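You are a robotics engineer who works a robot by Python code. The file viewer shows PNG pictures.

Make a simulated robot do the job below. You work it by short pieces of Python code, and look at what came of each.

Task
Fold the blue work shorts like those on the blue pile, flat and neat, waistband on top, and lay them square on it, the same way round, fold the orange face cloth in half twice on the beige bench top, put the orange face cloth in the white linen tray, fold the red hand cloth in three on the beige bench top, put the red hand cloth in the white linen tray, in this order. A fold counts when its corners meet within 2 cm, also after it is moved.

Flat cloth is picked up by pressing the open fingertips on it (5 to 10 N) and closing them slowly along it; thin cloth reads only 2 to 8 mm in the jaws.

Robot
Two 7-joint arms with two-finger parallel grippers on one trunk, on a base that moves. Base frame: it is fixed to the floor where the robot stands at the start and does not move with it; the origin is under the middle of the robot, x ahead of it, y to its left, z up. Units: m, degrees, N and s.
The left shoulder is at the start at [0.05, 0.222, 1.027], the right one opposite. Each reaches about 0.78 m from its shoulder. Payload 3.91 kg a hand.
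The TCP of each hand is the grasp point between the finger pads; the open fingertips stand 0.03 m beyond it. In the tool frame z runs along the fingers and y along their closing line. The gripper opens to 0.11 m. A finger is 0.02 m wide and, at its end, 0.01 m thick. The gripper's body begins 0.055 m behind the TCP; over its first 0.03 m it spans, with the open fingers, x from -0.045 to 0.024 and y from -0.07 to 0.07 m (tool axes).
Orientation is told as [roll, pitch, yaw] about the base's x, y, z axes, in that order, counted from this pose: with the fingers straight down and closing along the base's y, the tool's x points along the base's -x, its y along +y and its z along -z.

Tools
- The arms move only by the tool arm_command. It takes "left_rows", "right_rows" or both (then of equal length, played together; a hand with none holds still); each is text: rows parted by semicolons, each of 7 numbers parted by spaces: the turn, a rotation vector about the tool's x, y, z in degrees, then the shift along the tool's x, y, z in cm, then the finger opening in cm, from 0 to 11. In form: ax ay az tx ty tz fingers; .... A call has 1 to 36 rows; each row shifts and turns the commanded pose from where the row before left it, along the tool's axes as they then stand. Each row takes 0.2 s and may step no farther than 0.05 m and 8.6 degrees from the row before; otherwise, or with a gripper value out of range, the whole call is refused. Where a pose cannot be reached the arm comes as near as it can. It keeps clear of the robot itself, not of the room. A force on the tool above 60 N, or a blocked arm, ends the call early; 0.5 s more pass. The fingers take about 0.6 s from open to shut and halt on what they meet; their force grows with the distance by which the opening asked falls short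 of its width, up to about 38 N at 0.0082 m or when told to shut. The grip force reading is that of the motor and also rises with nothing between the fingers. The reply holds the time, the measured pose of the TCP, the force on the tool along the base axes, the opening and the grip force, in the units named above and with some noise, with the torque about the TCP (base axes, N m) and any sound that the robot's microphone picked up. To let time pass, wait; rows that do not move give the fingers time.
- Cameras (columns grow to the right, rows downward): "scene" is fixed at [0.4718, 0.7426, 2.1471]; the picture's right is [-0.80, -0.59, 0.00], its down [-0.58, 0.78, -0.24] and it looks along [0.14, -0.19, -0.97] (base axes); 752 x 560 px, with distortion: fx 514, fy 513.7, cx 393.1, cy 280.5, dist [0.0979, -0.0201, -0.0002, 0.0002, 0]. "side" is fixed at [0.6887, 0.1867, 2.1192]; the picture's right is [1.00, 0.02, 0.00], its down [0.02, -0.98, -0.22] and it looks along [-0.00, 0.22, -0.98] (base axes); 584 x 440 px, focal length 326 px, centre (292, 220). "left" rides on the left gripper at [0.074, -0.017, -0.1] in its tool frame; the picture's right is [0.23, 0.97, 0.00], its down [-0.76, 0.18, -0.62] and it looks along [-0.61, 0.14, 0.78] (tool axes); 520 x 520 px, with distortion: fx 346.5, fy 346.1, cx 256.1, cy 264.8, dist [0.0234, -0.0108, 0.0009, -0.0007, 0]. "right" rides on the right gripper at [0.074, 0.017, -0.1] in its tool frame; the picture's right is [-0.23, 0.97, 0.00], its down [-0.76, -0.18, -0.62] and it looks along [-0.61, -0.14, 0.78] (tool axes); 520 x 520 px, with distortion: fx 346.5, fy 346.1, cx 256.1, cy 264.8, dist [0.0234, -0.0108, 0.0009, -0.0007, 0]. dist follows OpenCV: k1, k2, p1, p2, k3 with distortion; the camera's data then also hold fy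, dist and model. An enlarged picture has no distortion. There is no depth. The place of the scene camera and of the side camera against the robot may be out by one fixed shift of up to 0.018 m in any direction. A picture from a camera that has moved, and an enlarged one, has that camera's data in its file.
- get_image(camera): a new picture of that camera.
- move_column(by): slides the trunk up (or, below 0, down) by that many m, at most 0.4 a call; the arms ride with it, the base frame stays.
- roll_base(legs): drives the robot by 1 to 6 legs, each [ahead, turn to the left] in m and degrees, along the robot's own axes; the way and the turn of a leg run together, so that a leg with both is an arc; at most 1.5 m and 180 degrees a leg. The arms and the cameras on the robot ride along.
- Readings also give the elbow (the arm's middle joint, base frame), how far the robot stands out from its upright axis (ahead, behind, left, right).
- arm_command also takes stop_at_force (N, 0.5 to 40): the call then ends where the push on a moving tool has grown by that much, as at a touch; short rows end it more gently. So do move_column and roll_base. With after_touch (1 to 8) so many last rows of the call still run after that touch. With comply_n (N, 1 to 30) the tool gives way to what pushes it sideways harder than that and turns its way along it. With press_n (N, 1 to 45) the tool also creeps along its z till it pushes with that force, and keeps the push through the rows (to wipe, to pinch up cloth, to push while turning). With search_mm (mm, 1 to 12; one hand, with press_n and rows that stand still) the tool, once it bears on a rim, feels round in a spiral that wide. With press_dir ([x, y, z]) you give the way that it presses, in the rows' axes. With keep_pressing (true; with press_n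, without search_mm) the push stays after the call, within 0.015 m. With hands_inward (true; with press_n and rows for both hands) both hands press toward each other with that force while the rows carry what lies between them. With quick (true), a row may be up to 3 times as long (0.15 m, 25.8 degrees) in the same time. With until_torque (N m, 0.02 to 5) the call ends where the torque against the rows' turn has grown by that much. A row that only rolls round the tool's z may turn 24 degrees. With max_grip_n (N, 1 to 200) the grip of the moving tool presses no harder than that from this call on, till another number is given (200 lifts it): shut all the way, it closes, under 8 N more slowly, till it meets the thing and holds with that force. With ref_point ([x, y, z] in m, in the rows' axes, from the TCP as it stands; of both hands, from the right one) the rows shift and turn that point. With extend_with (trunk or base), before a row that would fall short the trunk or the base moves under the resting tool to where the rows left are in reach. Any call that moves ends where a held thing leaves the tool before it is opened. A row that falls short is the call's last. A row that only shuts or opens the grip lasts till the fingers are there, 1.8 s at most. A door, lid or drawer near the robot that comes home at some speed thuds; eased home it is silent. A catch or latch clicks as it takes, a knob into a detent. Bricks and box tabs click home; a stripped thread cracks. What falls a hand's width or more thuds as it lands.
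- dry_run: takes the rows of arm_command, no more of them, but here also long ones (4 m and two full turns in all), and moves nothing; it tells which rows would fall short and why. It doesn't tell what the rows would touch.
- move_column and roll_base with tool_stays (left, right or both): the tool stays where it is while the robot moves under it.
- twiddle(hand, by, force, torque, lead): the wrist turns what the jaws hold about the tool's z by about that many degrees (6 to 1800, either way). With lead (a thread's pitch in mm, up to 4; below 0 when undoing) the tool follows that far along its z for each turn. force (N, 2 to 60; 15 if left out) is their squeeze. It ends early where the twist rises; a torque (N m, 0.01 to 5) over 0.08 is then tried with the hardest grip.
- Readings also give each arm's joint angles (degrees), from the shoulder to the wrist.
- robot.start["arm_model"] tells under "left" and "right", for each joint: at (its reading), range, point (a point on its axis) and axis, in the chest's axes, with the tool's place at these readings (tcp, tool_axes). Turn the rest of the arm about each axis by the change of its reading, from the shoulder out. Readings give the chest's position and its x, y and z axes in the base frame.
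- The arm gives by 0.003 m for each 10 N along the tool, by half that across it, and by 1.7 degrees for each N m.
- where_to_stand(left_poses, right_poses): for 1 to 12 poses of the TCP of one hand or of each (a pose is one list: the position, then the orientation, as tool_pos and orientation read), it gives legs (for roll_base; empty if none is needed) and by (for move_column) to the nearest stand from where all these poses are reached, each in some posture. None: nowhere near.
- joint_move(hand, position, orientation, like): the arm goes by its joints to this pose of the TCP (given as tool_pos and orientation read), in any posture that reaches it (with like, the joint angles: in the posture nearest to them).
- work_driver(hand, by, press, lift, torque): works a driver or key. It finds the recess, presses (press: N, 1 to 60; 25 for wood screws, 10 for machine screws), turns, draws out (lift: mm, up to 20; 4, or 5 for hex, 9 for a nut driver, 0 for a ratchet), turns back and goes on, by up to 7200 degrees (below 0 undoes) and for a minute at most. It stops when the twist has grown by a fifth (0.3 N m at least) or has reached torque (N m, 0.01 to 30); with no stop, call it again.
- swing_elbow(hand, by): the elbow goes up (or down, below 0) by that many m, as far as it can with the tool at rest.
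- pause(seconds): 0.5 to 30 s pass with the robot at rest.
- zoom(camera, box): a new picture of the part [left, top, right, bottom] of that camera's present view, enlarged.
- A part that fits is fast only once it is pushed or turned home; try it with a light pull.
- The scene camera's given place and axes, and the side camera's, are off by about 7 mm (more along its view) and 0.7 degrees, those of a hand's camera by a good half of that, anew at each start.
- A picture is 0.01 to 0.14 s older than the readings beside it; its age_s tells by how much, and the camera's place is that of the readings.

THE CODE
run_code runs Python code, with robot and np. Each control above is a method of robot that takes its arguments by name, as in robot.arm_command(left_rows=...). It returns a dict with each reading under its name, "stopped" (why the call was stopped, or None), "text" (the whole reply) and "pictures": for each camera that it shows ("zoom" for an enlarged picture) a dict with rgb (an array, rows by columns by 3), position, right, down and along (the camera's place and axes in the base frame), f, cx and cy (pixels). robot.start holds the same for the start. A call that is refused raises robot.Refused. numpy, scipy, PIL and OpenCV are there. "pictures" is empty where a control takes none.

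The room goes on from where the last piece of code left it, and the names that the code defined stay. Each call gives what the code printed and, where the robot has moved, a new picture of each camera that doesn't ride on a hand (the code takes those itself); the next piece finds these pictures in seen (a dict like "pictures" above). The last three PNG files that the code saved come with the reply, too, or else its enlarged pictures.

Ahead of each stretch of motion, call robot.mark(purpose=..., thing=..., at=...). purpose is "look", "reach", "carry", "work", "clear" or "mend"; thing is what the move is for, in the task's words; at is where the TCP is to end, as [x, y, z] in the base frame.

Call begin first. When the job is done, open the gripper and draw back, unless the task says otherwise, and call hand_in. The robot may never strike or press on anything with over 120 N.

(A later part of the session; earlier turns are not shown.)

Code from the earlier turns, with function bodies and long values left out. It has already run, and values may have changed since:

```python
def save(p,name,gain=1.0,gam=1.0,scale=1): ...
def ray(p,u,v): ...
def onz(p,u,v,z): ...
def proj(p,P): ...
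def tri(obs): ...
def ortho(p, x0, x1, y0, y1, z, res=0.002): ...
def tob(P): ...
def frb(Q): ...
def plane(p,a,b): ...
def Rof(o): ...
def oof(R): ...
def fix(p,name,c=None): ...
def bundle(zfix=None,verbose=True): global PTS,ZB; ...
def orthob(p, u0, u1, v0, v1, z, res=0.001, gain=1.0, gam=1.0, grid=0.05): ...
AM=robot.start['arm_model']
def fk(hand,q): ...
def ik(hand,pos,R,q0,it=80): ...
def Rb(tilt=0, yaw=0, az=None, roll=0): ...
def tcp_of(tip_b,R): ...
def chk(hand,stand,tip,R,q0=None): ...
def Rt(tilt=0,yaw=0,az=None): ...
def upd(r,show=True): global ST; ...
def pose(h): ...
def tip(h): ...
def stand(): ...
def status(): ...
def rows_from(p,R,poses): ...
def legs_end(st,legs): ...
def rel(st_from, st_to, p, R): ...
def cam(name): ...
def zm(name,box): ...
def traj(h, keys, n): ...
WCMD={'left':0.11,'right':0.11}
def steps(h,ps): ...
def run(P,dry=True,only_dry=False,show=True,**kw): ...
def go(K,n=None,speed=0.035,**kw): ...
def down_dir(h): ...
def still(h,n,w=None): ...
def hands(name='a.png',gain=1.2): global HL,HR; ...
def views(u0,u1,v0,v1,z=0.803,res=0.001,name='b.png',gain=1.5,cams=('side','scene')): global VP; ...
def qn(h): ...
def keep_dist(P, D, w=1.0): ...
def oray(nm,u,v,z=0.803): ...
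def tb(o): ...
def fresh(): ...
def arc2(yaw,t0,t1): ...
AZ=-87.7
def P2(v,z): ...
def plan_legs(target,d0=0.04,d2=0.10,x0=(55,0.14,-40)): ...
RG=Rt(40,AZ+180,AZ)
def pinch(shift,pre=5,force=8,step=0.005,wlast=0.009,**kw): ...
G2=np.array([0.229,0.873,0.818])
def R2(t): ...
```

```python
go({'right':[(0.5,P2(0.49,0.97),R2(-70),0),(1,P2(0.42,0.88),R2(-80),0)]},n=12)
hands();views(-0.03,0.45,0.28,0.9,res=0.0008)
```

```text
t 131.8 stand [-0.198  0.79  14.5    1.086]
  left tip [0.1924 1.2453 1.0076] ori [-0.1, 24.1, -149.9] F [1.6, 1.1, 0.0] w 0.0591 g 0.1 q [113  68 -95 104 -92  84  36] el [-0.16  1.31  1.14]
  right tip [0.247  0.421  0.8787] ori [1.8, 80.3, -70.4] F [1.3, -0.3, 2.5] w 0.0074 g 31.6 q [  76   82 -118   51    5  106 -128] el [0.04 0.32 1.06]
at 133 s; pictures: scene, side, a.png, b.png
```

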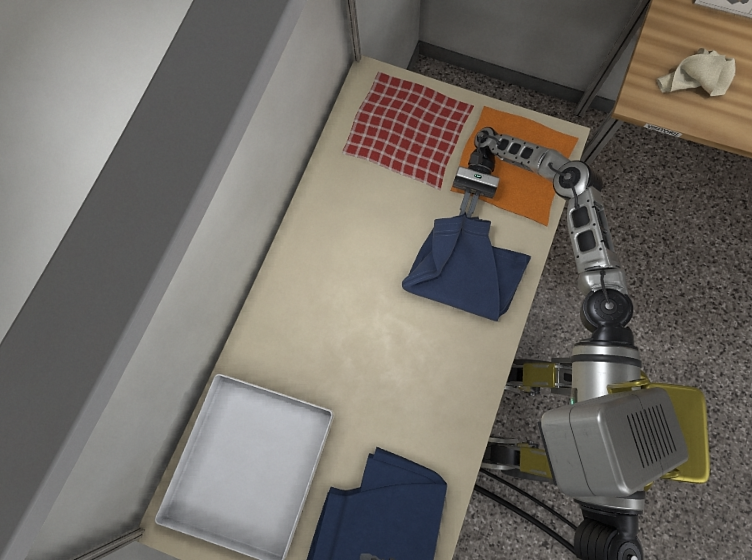

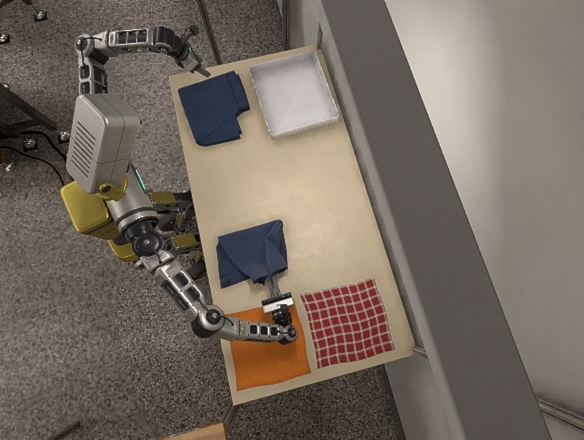

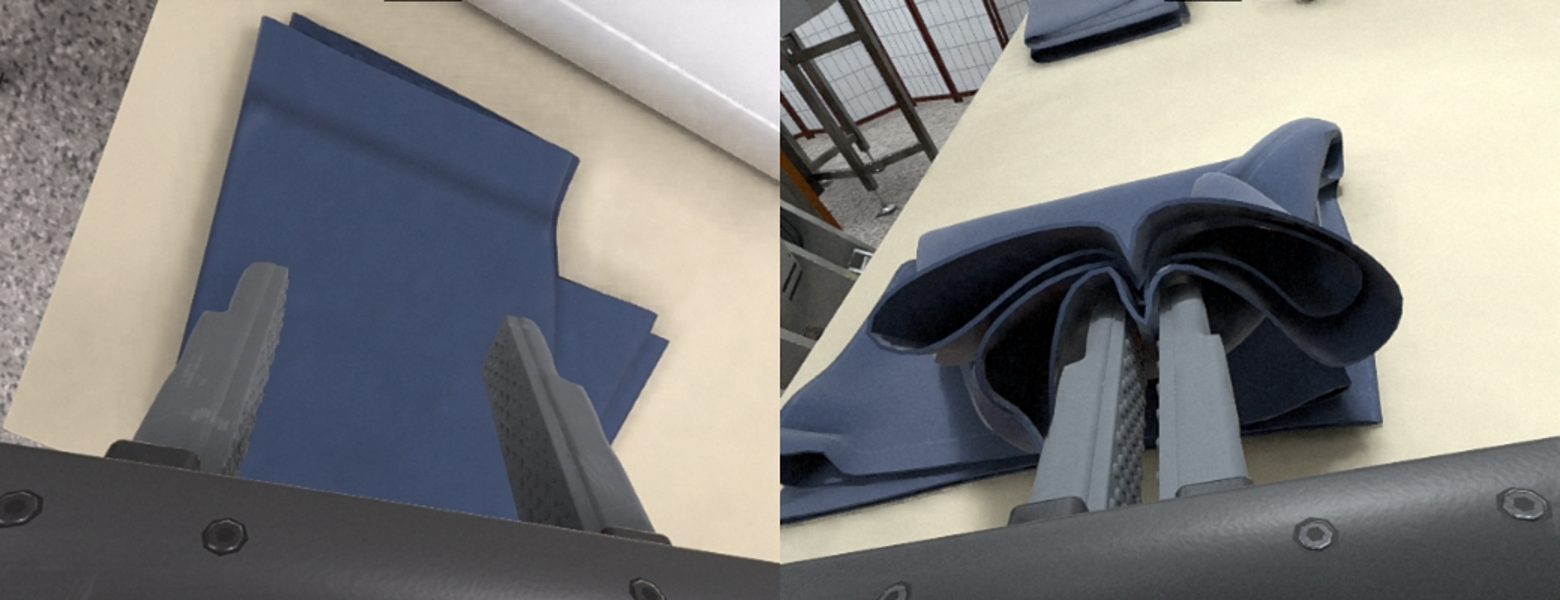

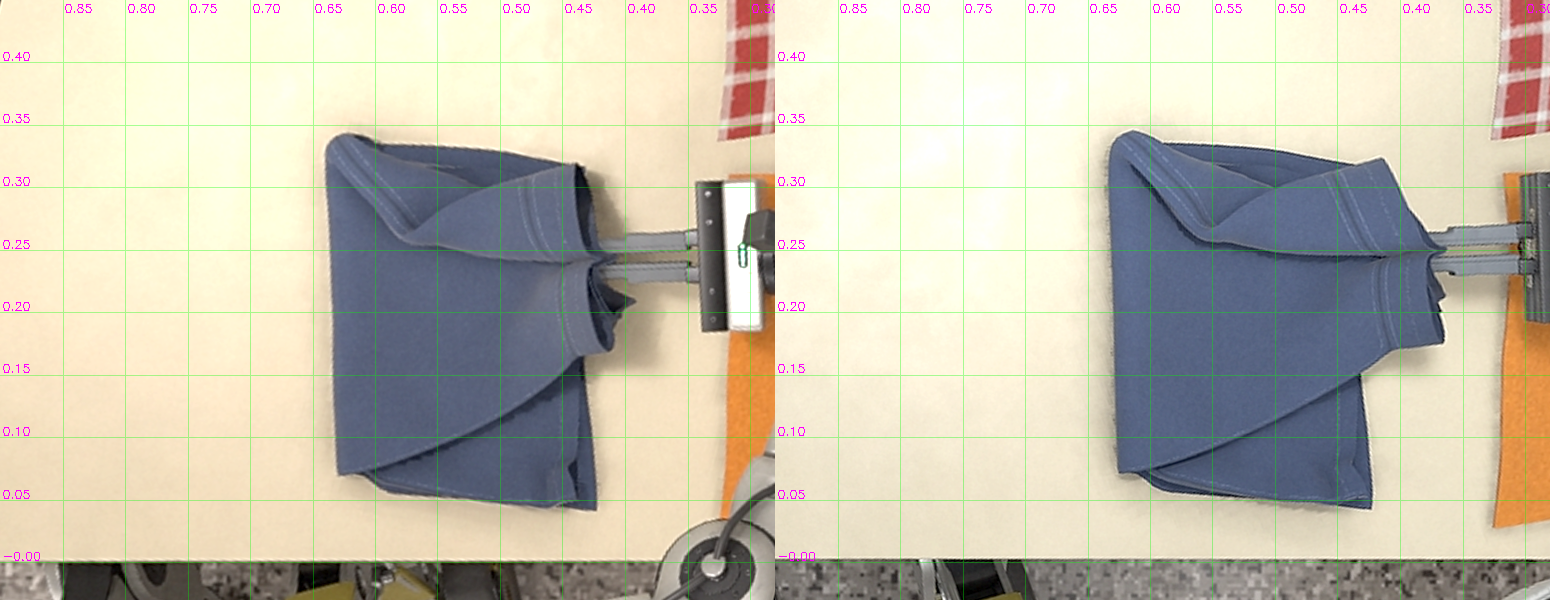

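```python
go({'right':[(1,[0.222,0.395,0.86],R2(-84),0)]},n=6)
hands();views(-0.03,0.45,0.28,0.7,res=0.0006)
```

```text
t 134.2 stand [-0.198  0.79  14.5    1.086]
  left tip [0.1924 1.2453 1.0075] ori [-0.1, 24.1, -149.9] F [1.5, 0.9, 0.0] w 0.0591 g 0.0 q [113  68 -95 104 -92  84  36] el [-0.16  1.31  1.14]
  right tip [0.2217 0.3946 0.8603] ori [-2.4, 84.0, -74.7] F [0.7, -0.2, 2.1] w 0.0074 g 31.5 q [  65   78 -120   42   13  115 -136] el [0.05 0.33 1.04]
at 134 s; pictures: scene, side, a.png, b.png
```

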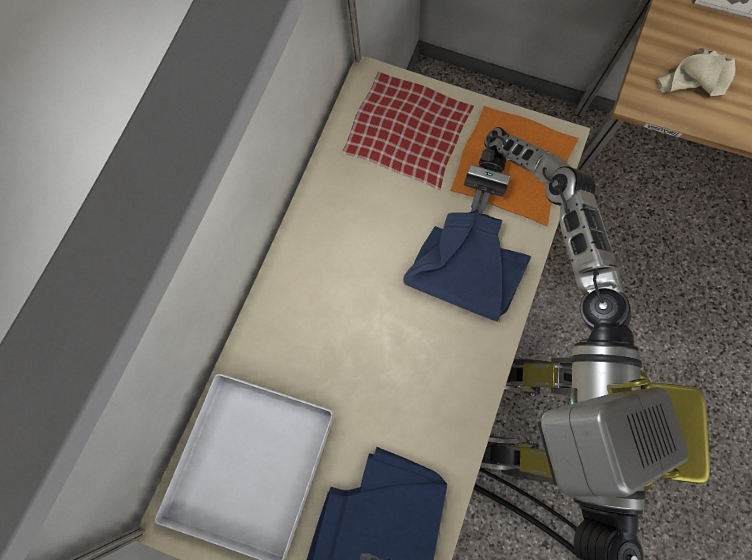

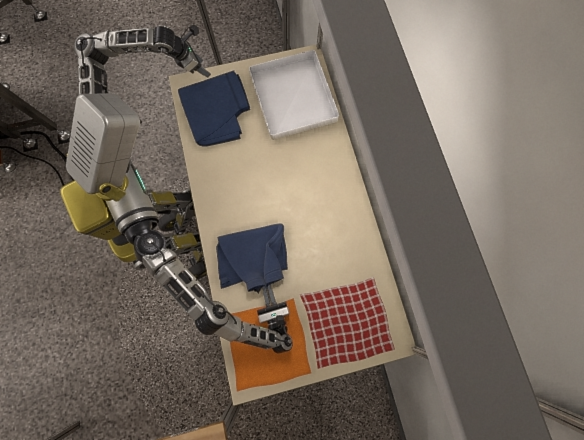

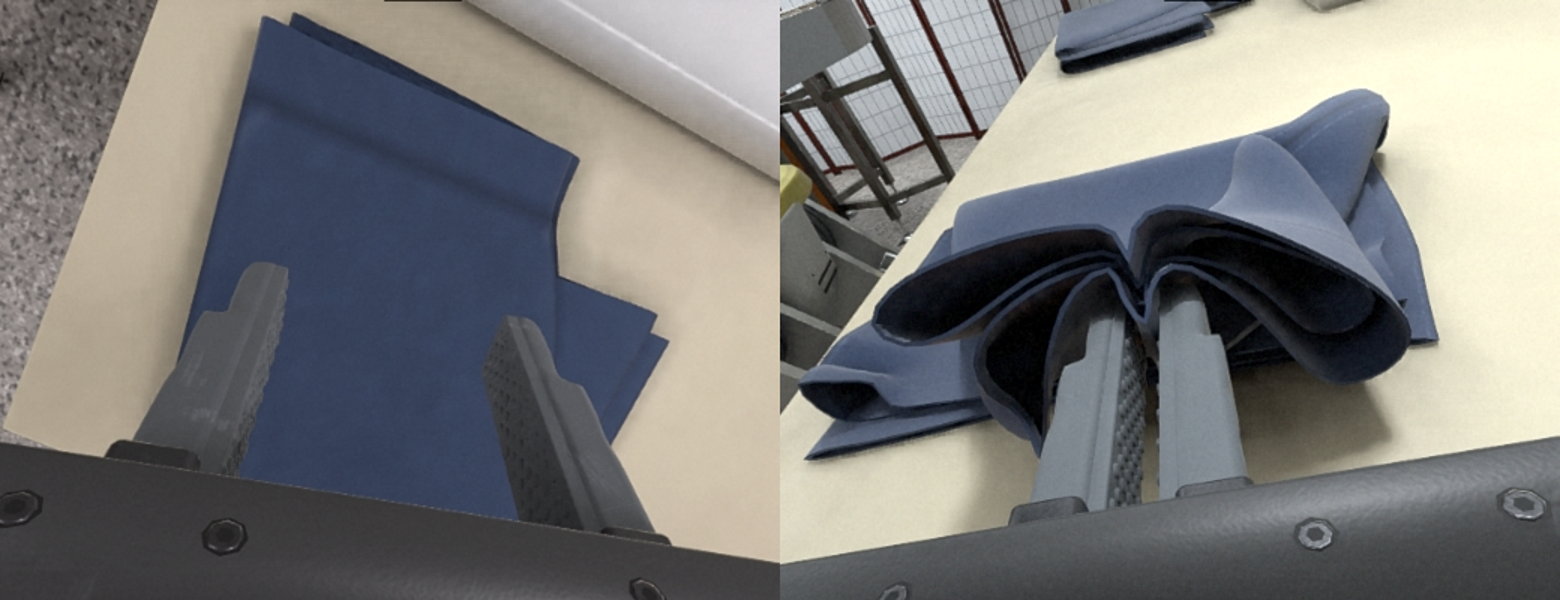

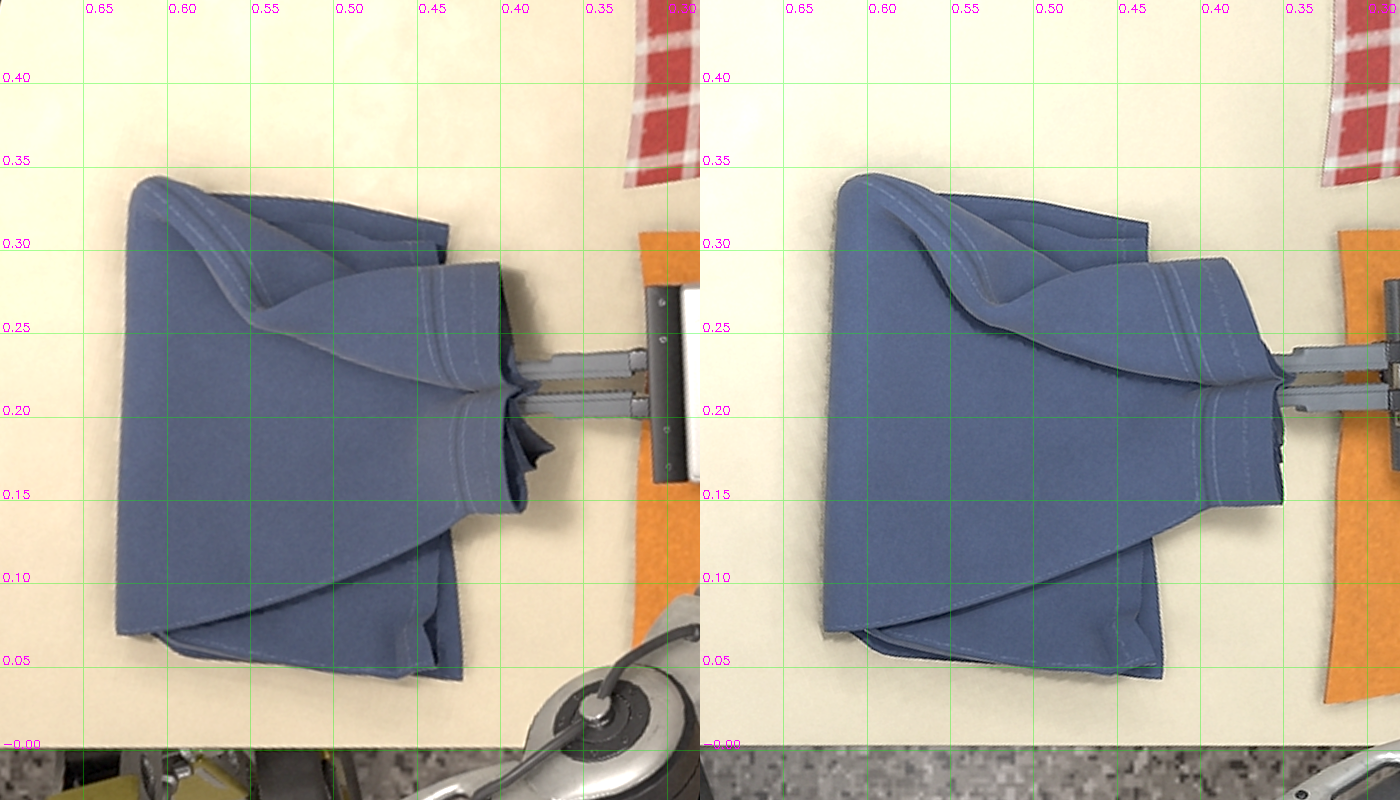

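```python
go({'right':[(0.45,[0.222,0.394,0.843],R2(-72),0),(1,[0.250,0.392,0.833],R2(-66),0)]},n=7)
hands('c.png')
robot.mark(purpose='clear',thing='blue work shorts',at=list(tcp_of([0.25,0.30,0.90],R2(-45))))
go({'right':[(0.35,[0.248,0.390,0.833],R2(-66),0.04),(0.7,[0.248,0.335,0.838],R2(-62),0.045),(1,[0.25,0.30,0.885],R2(-48),0.045)]},n=11)
hands();views(-0.03,0.45,0.28,0.7,res=0.0006)
```

```text
t 136.1 stand [-0.198  0.79  14.5    1.086]
  left tip [0.1924 1.2453 1.0076] ori [-0.1, 24.1, -149.9] F [1.5, 1.0, 0.0] w 0.0591 g 0.1 q [113  68 -95 104 -92  84  36] el [-0.16  1.31  1.14]
  right tip [0.2504 0.3926 0.8334] ori [0.1, 66.2, -72.1] F [-1.5, -0.4, 1.9] w 0.0074 g 31.9 q [  75   80 -116   46   -6  101 -130] el [0.04 0.32 1.06]
t 139.1 stand [-0.198  0.79  14.5    1.086]
  left tip [0.1925 1.2453 1.0075] ori [-0.1, 24.1, -149.9] F [1.5, 0.8, 0.0] w 0.0591 g 0.0 q [113  68 -95 104 -92  84  36] el [-0.16  1.31  1.14]
  right tip [0.25   0.2988 0.8845] ori [0.1, 47.9, -72.2] F [-0.2, -1.2, 2.4] w 0.0444 g 0.1 q [  94   82 -117   32  -33  109 -126] el [0.04 0.32 1.08]
at 139 s; pictures: scene, side, c.png, a.png, b.png
```

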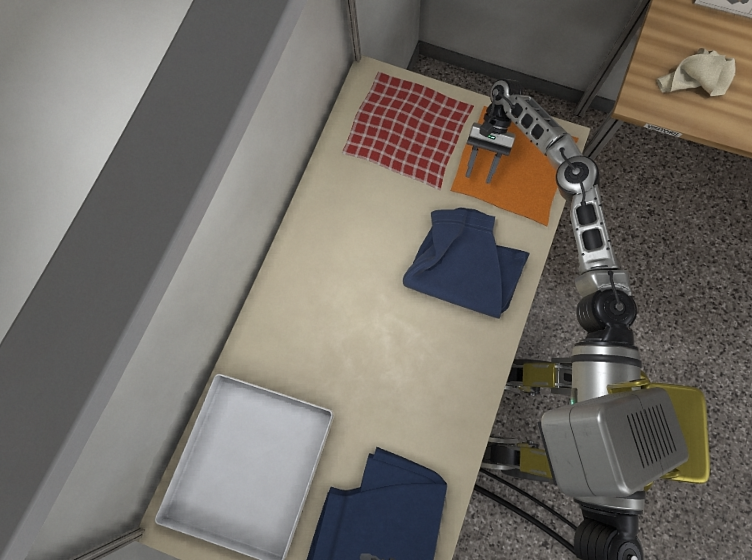

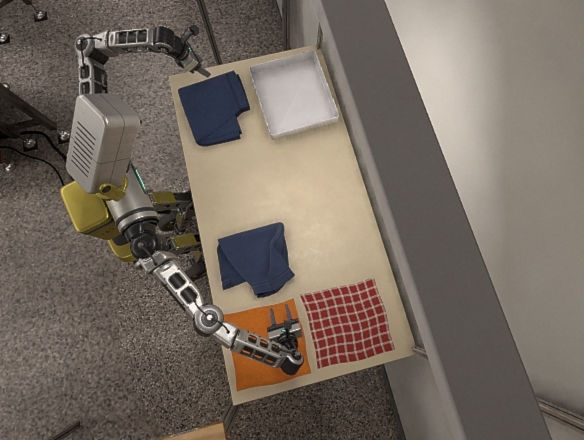

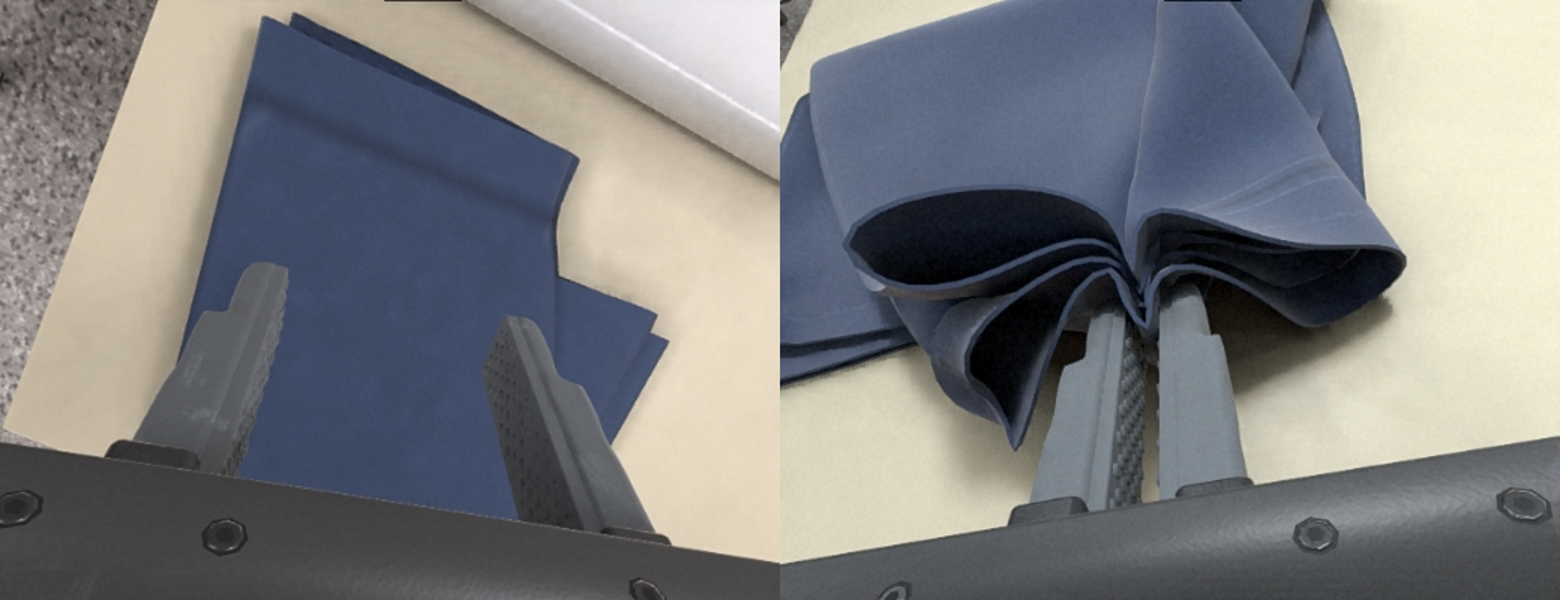

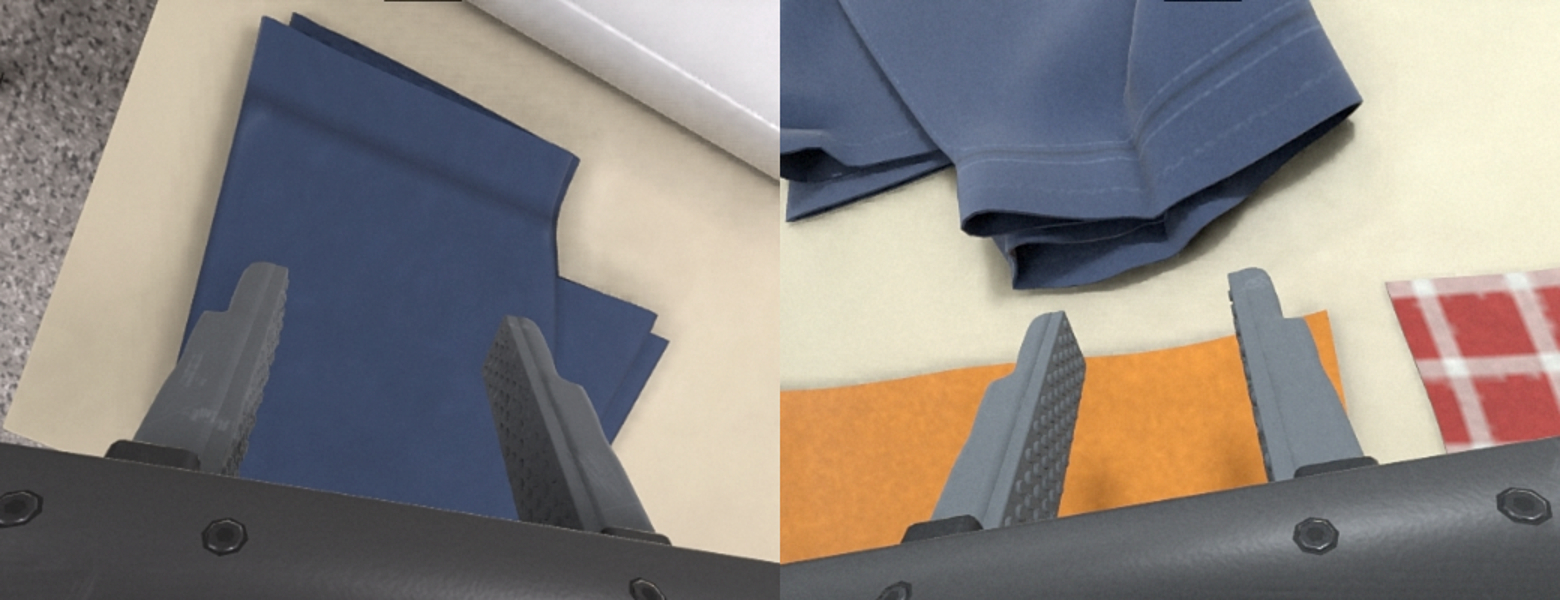

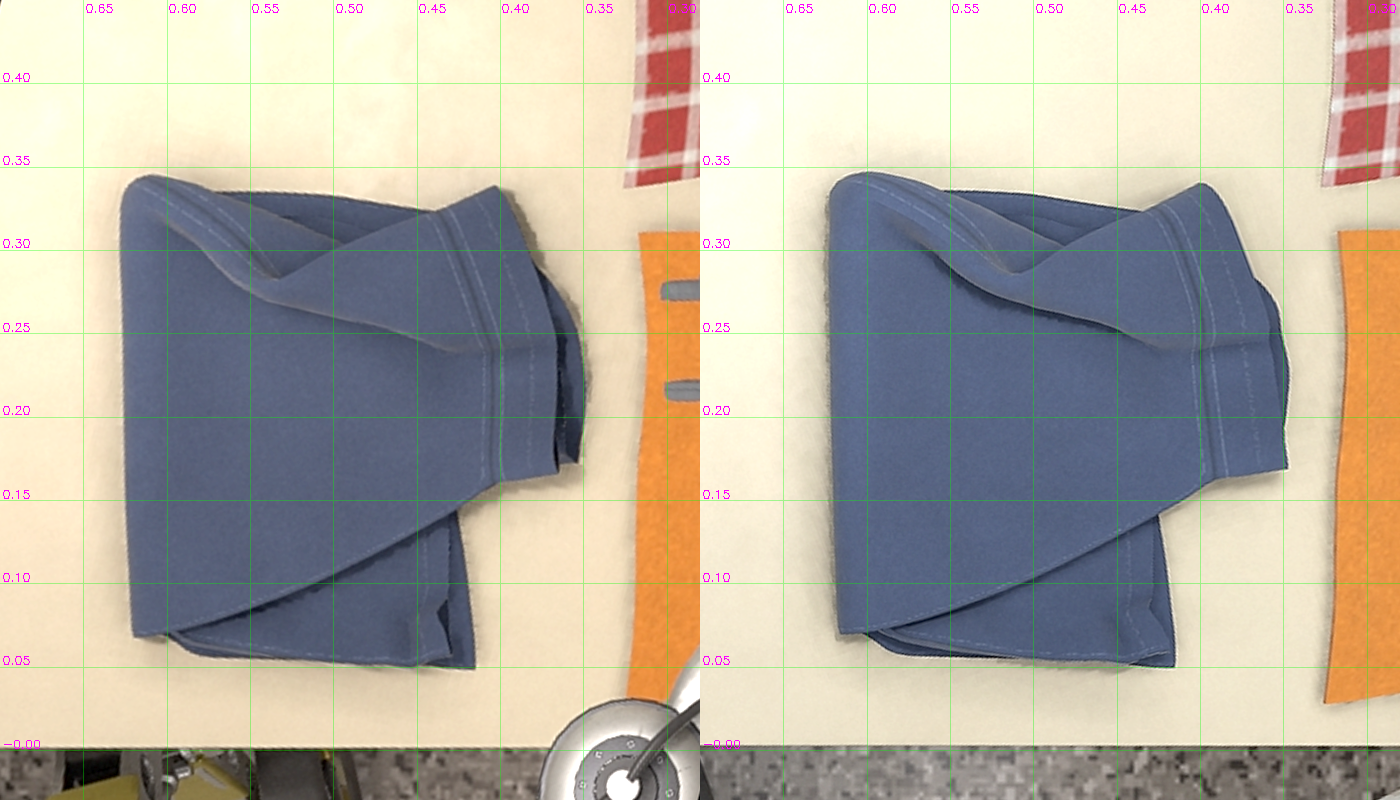

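```python
Rk=Rt(-25,AZ+180+10,AZ+10)
A=np.array([0.312,0.404,0.815])
robot.mark(purpose='mend',thing='blue work shorts',at=list(tcp_of([0.327,0.365,0.811],Rk)))
go({'right':[(0.65,A+[-0.004,-0.008,0.04],Rk,0.015),(1,A,Rk,0.015)]},n=9)
Rk2=Rt(-25,AZ+180-3,AZ-3)
ps=still('right',3)+traj('right',[(1,tip('right')+[0.014,-0.038,0],Rk2,0.015)],8)
run({'right':ps},dry=False,press_n=5,press_dir=down_dir('right'))
hands();views(-0.03,0.45,0.28,0.7,res=0.0006)
```

```text
t 141.3 stand [-0.198  0.79  14.5    1.086]
  left tip [0.1923 1.2454 1.0075] ori [-0.1, 24.1, -149.9] F [1.4, 0.9, -0.2] w 0.0591 g 0.0 q [113  68 -95 104 -92  84  36] el [-0.16  1.31  1.14]
  right tip [0.3116 0.4041 0.8153] ori [-0.3, 25.0, -62.4] F [-0.3, -0.6, 1.6] w 0.0154 g 0.0 q [  97   79 -114   67  -57   81 -106] el [0.05 0.33 1.09]
t 144.0 stand [-0.198  0.79  14.5    1.086]
  left tip [0.1924 1.2454 1.0075] ori [-0.1, 24.1, -149.9] F [1.3, 1.0, -0.1] w 0.0591 g 0.1 q [113  68 -95 104 -92  84  36] el [-0.16  1.31  1.14]
  right tip [0.3258 0.3659 0.8049] ori [0.2, 24.9, -75.4] F [-0.5, -0.9, 0.7] w 0.0154 g 0.1 q [  94   80 -114   60  -54   77 -103] el [0.05 0.33 1.08]
at 144 s; pictures: scene, side, a.png, b.png
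```

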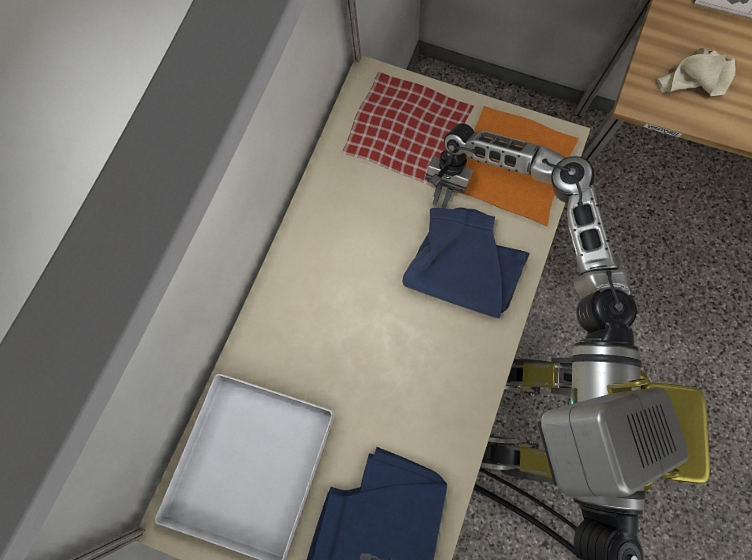

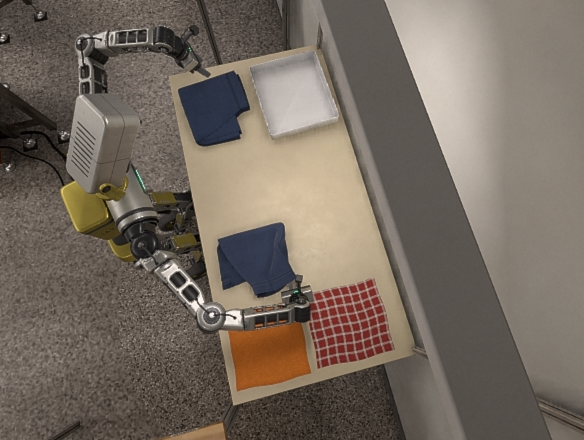

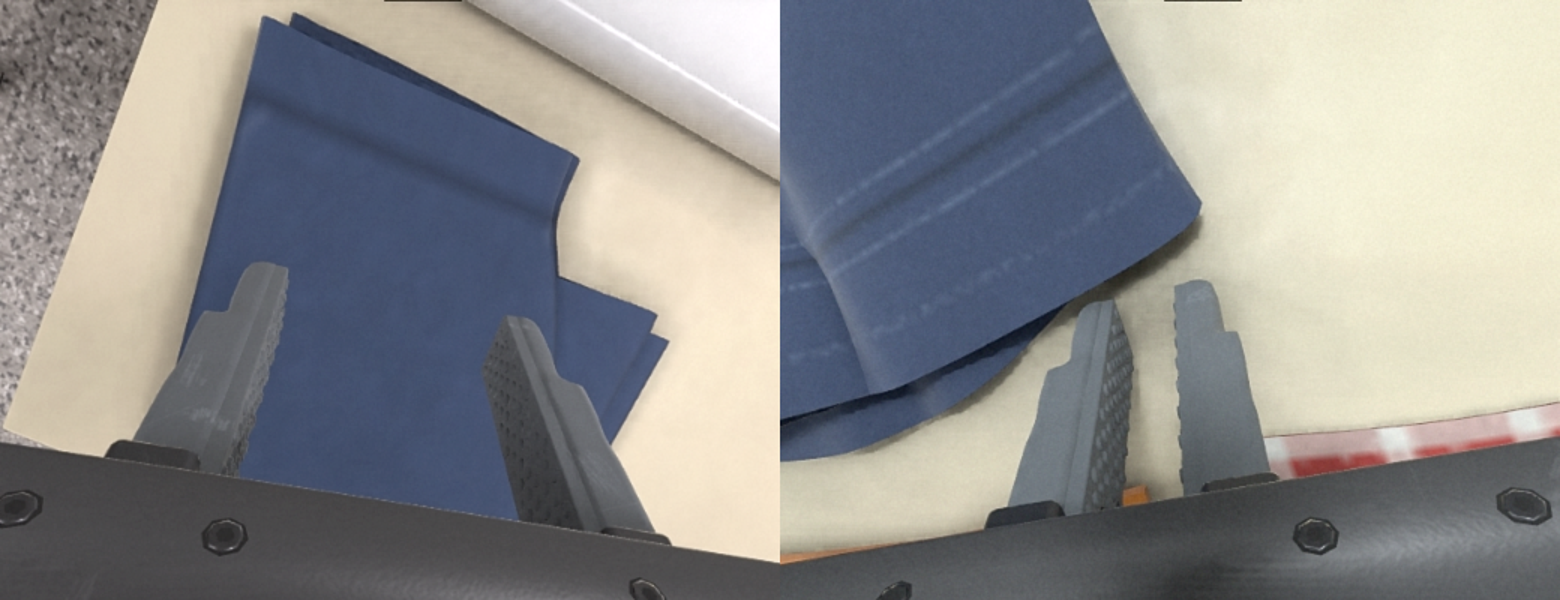

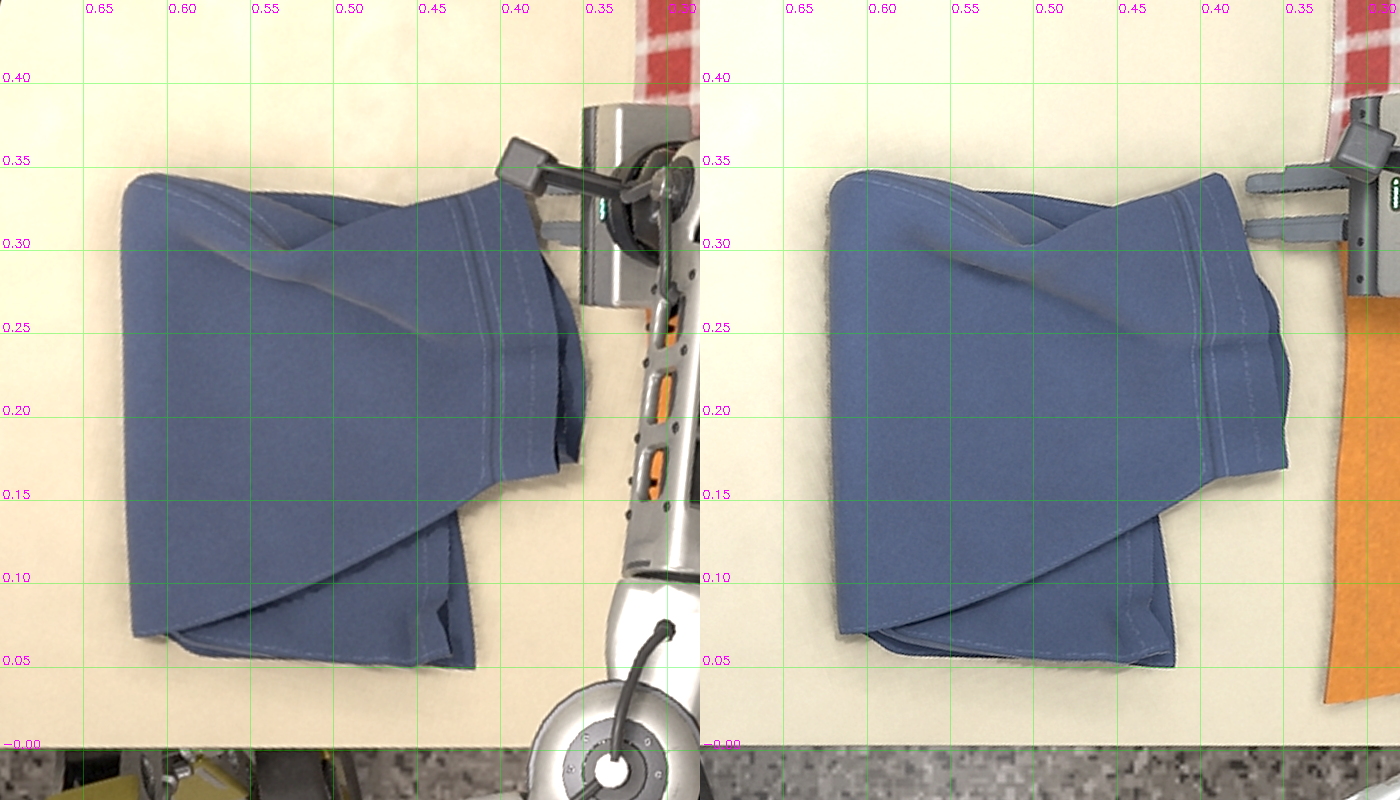

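```python
Rk=Rt(-25,AZ+180+5,AZ+5)
A=np.array([0.316,0.405,0.8125])
go({'right':[(0.3,[0.325,0.362,0.835],Rk2,0.015),(0.7,A+[0,-0.004,0.028],Rk,0.015),(1,A,Rk,0.015)]},n=8)
run({'right':still('right',5)},dry=False,press_n=8,press_dir=down_dir('right'))
ps=traj('right',[(1,tip('right')+[0.010,-0.027,0],Rt(-25,AZ+180-5,AZ-5),0.015)],7)
run({'right':ps},dry=False)
hands();views(-0.03,0.45,0.28,0.7,res=0.0006)
```

```text
t 146.1 stand [-0.198  0.79  14.5    1.086]
  left tip [0.1923 1.2453 1.0076] ori [-0.1, 24.1, -149.9] F [1.4, 1.0, 0.0] w 0.0591 g 0.0 q [113  68 -95 104 -92  84  36] el [-0.16  1.31  1.14]
  right tip [0.316  0.4056 0.8125] ori [0.0, 25.0, -67.4] F [0.2, 0.2, 2.0] w 0.0154 g 0.2 q [  94   80 -111   68  -58   79 -102] el [0.05 0.32 1.08]
t 147.4 stand [-0.198  0.79  14.5    1.086]
  left tip [0.192  1.2457 1.0075] ori [-0.1, 24.2, -149.9] F [1.3, 1.0, 0.0] w 0.0591 g 0.1 q [113  68 -95 104 -92  84  36] el [-0.16  1.31  1.14]
  right tip [0.3161 0.4056 0.8095] ori [0.0, 25.1, -67.0] F [0.5, -0.6, 6.2] w 0.0154 g 0.2 q [  94   80 -111   67  -57   78 -102] el [0.05 0.33 1.08]
t 149.2 stand [-0.198  0.79  14.5    1.086]
  left tip [0.192  1.2457 1.0075] ori [-0.1, 24.2, -149.9] F [1.3, 0.9, 0.0] w 0.0591 g 0.1 q [113  68 -95 104 -92  84  36] el [-0.16  1.31  1.14]
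  right tip [0.3255 0.3796 0.8095] ori [0.0, 25.5, -77.6] F [-2.8, 1.1, 5.1] w 0.0154 g 0.0 q [  92   81 -110   64  -55   76  -98] el [0.05 0.32 1.08]
at 151 s; pictures: scene, side, a.png, b.png
```

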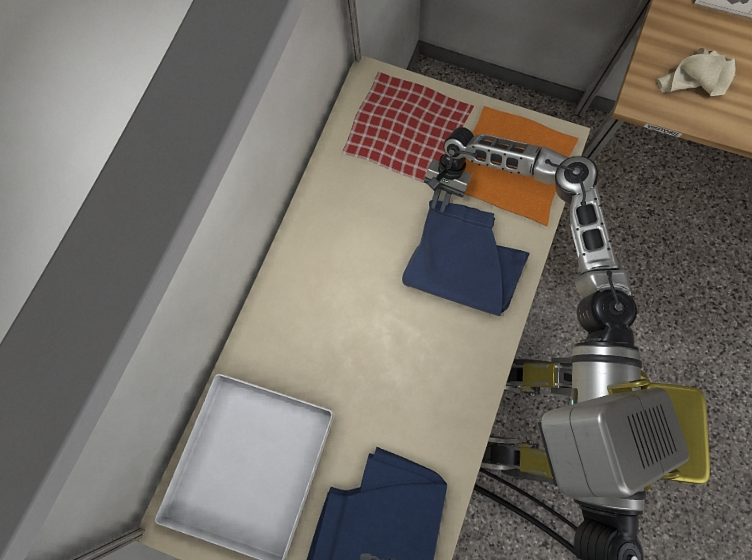

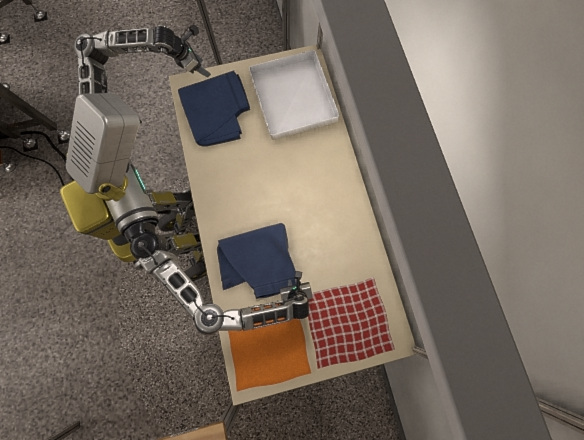

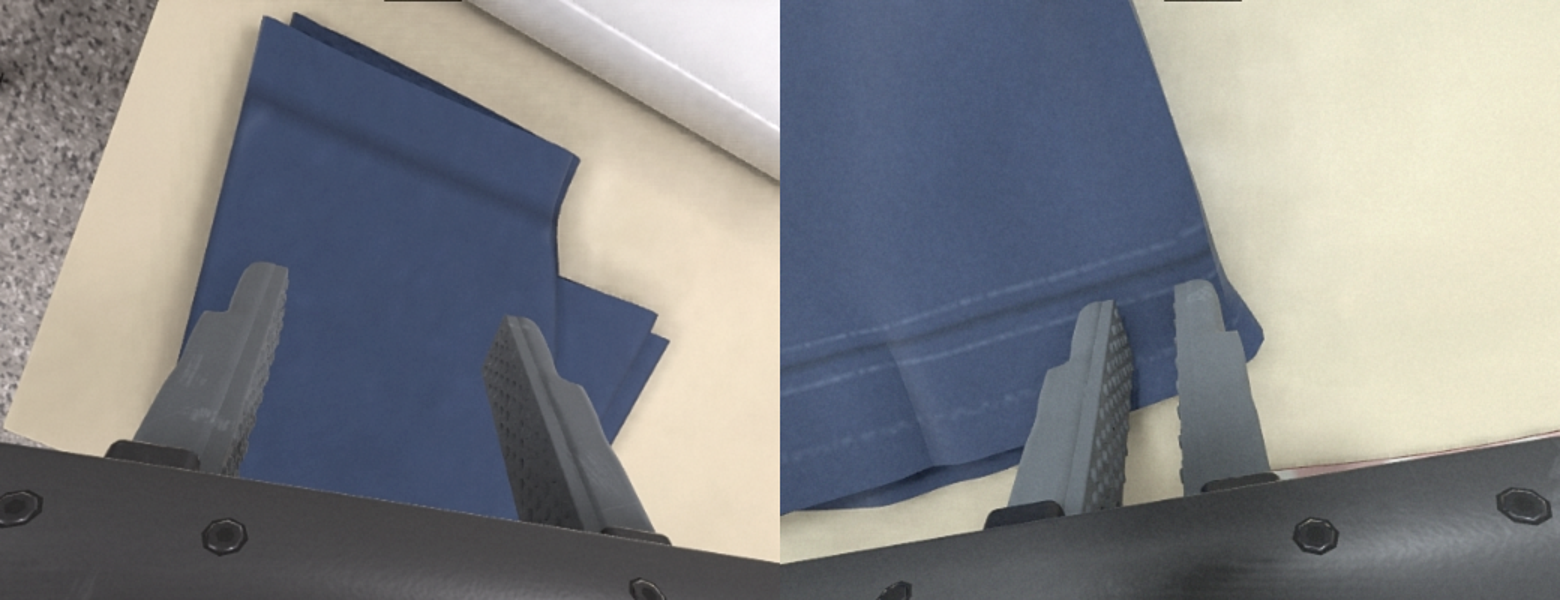

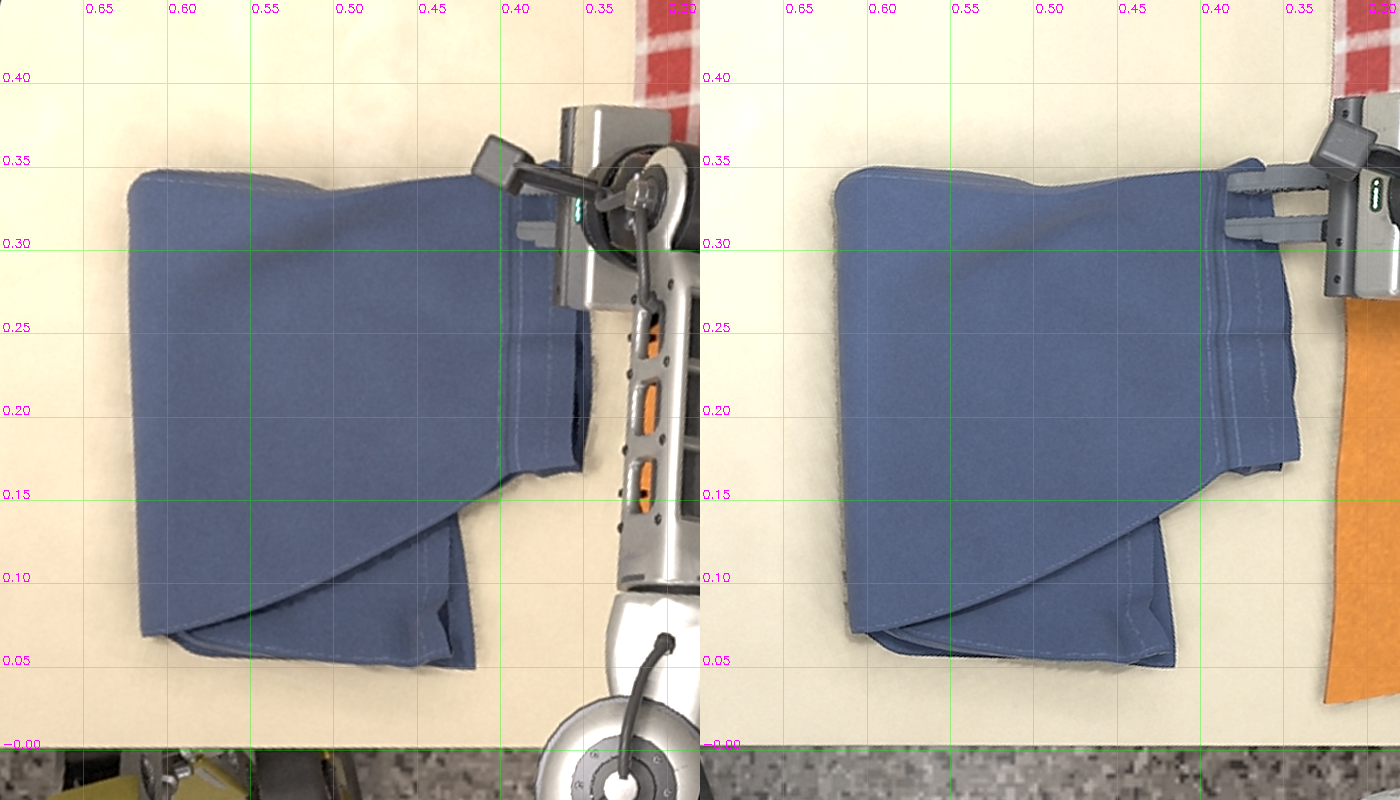

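```python
def margin(hand,q):
    lo,hi=np.array(AM[hand]['range']).T;m=np.minimum(q-lo,hi-q);m[3]=min(q[3]-15,144-q[3]);return m.min()
def seq(h,st,L,q0):
    q=np.array(q0,float);out=[]
    for tp,R in L:
        c=chk(h,st,tp,R,q);q=c[0];out.append((q.copy(),c[1],c[2]))
    return out
def poses_carry(h,sgn,vp):
    vv={'left':(vp-0.04,1.283,0.076),'right':(vp-0.24,1.085,0.099)}[h]
    return [([-0.005,vv[0],0.815],Rt(70,3+sgn*90,3)),([0.08,vv[0]+0.05,1.07],Rt(60,3+sgn*90,3)),
            ([vv[2]+0.19,vv[1]+0.022,1.06],Rt(62,7+sgn*90,7)),([vv[2]+0.1,vv[1]+0.012,0.97],Rt(62,7+sgn*90,7)),([vv[2],vv[1],0.848],Rt(60,7+sgn*90,7))]
qa=np.array([90,50,-100,120,-140,70,0.])
res=[]
for u in (-0.36,-0.42,-0.48):
 for v in (0.88,0.95,1.02):
  for hd in (0,10,20):
   for z in (1.03,1.12):
    sc_=[]
    for h,sg in(('left',1),('right',-1)):
        best=-999
        for s_ in (sg,-sg):
            o=seq(h,(u,v,hd,z),poses_carry(h,s_,1.0),qa+[0,0,0,0,0,0,90 if s_==sg else -30])
            m=min(margin(h,q)-e*1000 for q,e,_ in o)
            if m>best: best,bs=m,s_
        sc_.append((round(best,1),bs))
    res.append((min(sc_)[0],u,v,hd,z,sc_))
res.sort(reverse=True)
for r_ in res[:12]: print(r_)
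```

```text
(np.float64(-12.5), -0.42, 1.02, 0, 1.03, [(np.float64(-7.2), -1), (np.float64(-12.5), 1)])
(np.float64(-42.2), -0.48, 1.02, 10, 1.12, [(np.float64(-42.2), -1), (np.float64(0.8), 1)])
(np.float64(-65.2), -0.48, 1.02, 0, 1.12, [(np.float64(-61.5), -1), (np.float64(-65.2), 1)])
(np.float64(-77.2), -0.42, 1.02, 20, 1.03, [(np.float64(-10.8), -1), (np.float64(-77.2), -1)])
(np.float64(-82.7), -0.42, 0.95, 0, 1.12, [(np.float64(-29.4), -1), (np.float64(-82.7), -1)])
(np.float64(-83.9), -0.42, 1.02, 10, 1.03, [(np.float64(0.7), -1), (np.float64(-83.9), -1)])
(np.float64(-84.5), -0.42, 0.95, 0, 1.03, [(np.float64(0.7), -1), (np.float64(-84.5), 1)])
(np.float64(-84.5), -0.42, 0.88, 20, 1.03, [(np.float64(0.8), -1), (np.float64(-84.5), 1)])
(np.float64(-87.0), -0.42, 1.02, 0, 1.12, [(np.float64(-87.0), -1), (np.float64(0.8), 1)])
(np.float64(-92.7), -0.48, 0.95, 20, 1.12, [(np.float64(-21.0), -1), (np.float64(-92.7), -1)])
(np.float64(-94.0), -0.36, 1.02, 10, 1.03, [(np.float64(-13.4), -1), (np.float64(-94.0), -1)])
(np.float64(-98.2), -0.42, 0.88, 10, 1.12, [(np.float64(-4.8), -1), (np.float64(-98.2), 1)])
at 151 s; pictures: none, as the robot has not moved
```

```python
ZC={}
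for h in ('left','right'):
    p,R,P,A=fk(h,np.zeros(7));ZC[h]=(p,R,P,A);print(h,p,R.round(2).tolist());print(np.c_[P,A].round(3))
```

```text
left [ 0.0499  0.2223 -0.7757] [[-1.0, 0.0, -0.0], [0.0, 1.0, 0.0], [0.0, 0.0, -1.0]]
[[ 0.05   0.158  0.     0.    -1.     0.   ]
 [ 0.05   0.222  0.     1.     0.     0.   ]
 [ 0.05   0.222 -0.089 -0.    -0.     1.   ]
 [ 0.07   0.222 -0.298 -0.    -1.    -0.   ]
 [ 0.05   0.222 -0.39   0.    -0.     1.   ]
 [ 0.05   0.222 -0.586 -0.    -1.    -0.   ]
 [ 0.05   0.222 -0.641  0.    -0.     1.   ]]
right [ 0.05   -0.2222 -0.7757] [[-1.0, 0.0, -0.0], [0.0, 1.0, -0.0], [0.0, -0.0, -1.0]]
[[ 0.05  -0.158  0.     0.    -1.     0.   ]
 [ 0.05  -0.222  0.    -1.     0.    -0.   ]
 [ 0.05  -0.222 -0.089  0.    -0.    -1.   ]
 [ 0.07  -0.222 -0.298  0.    -1.     0.   ]
 [ 0.05  -0.222 -0.39   0.    -0.    -1.   ]
 [ 0.05  -0.222 -0.586 -0.    -1.     0.   ]
 [ 0.05  -0.222 -0.641 -0.    -0.    -1.   ]]
at 151 s; pictures: none, as the robot has not moved
```

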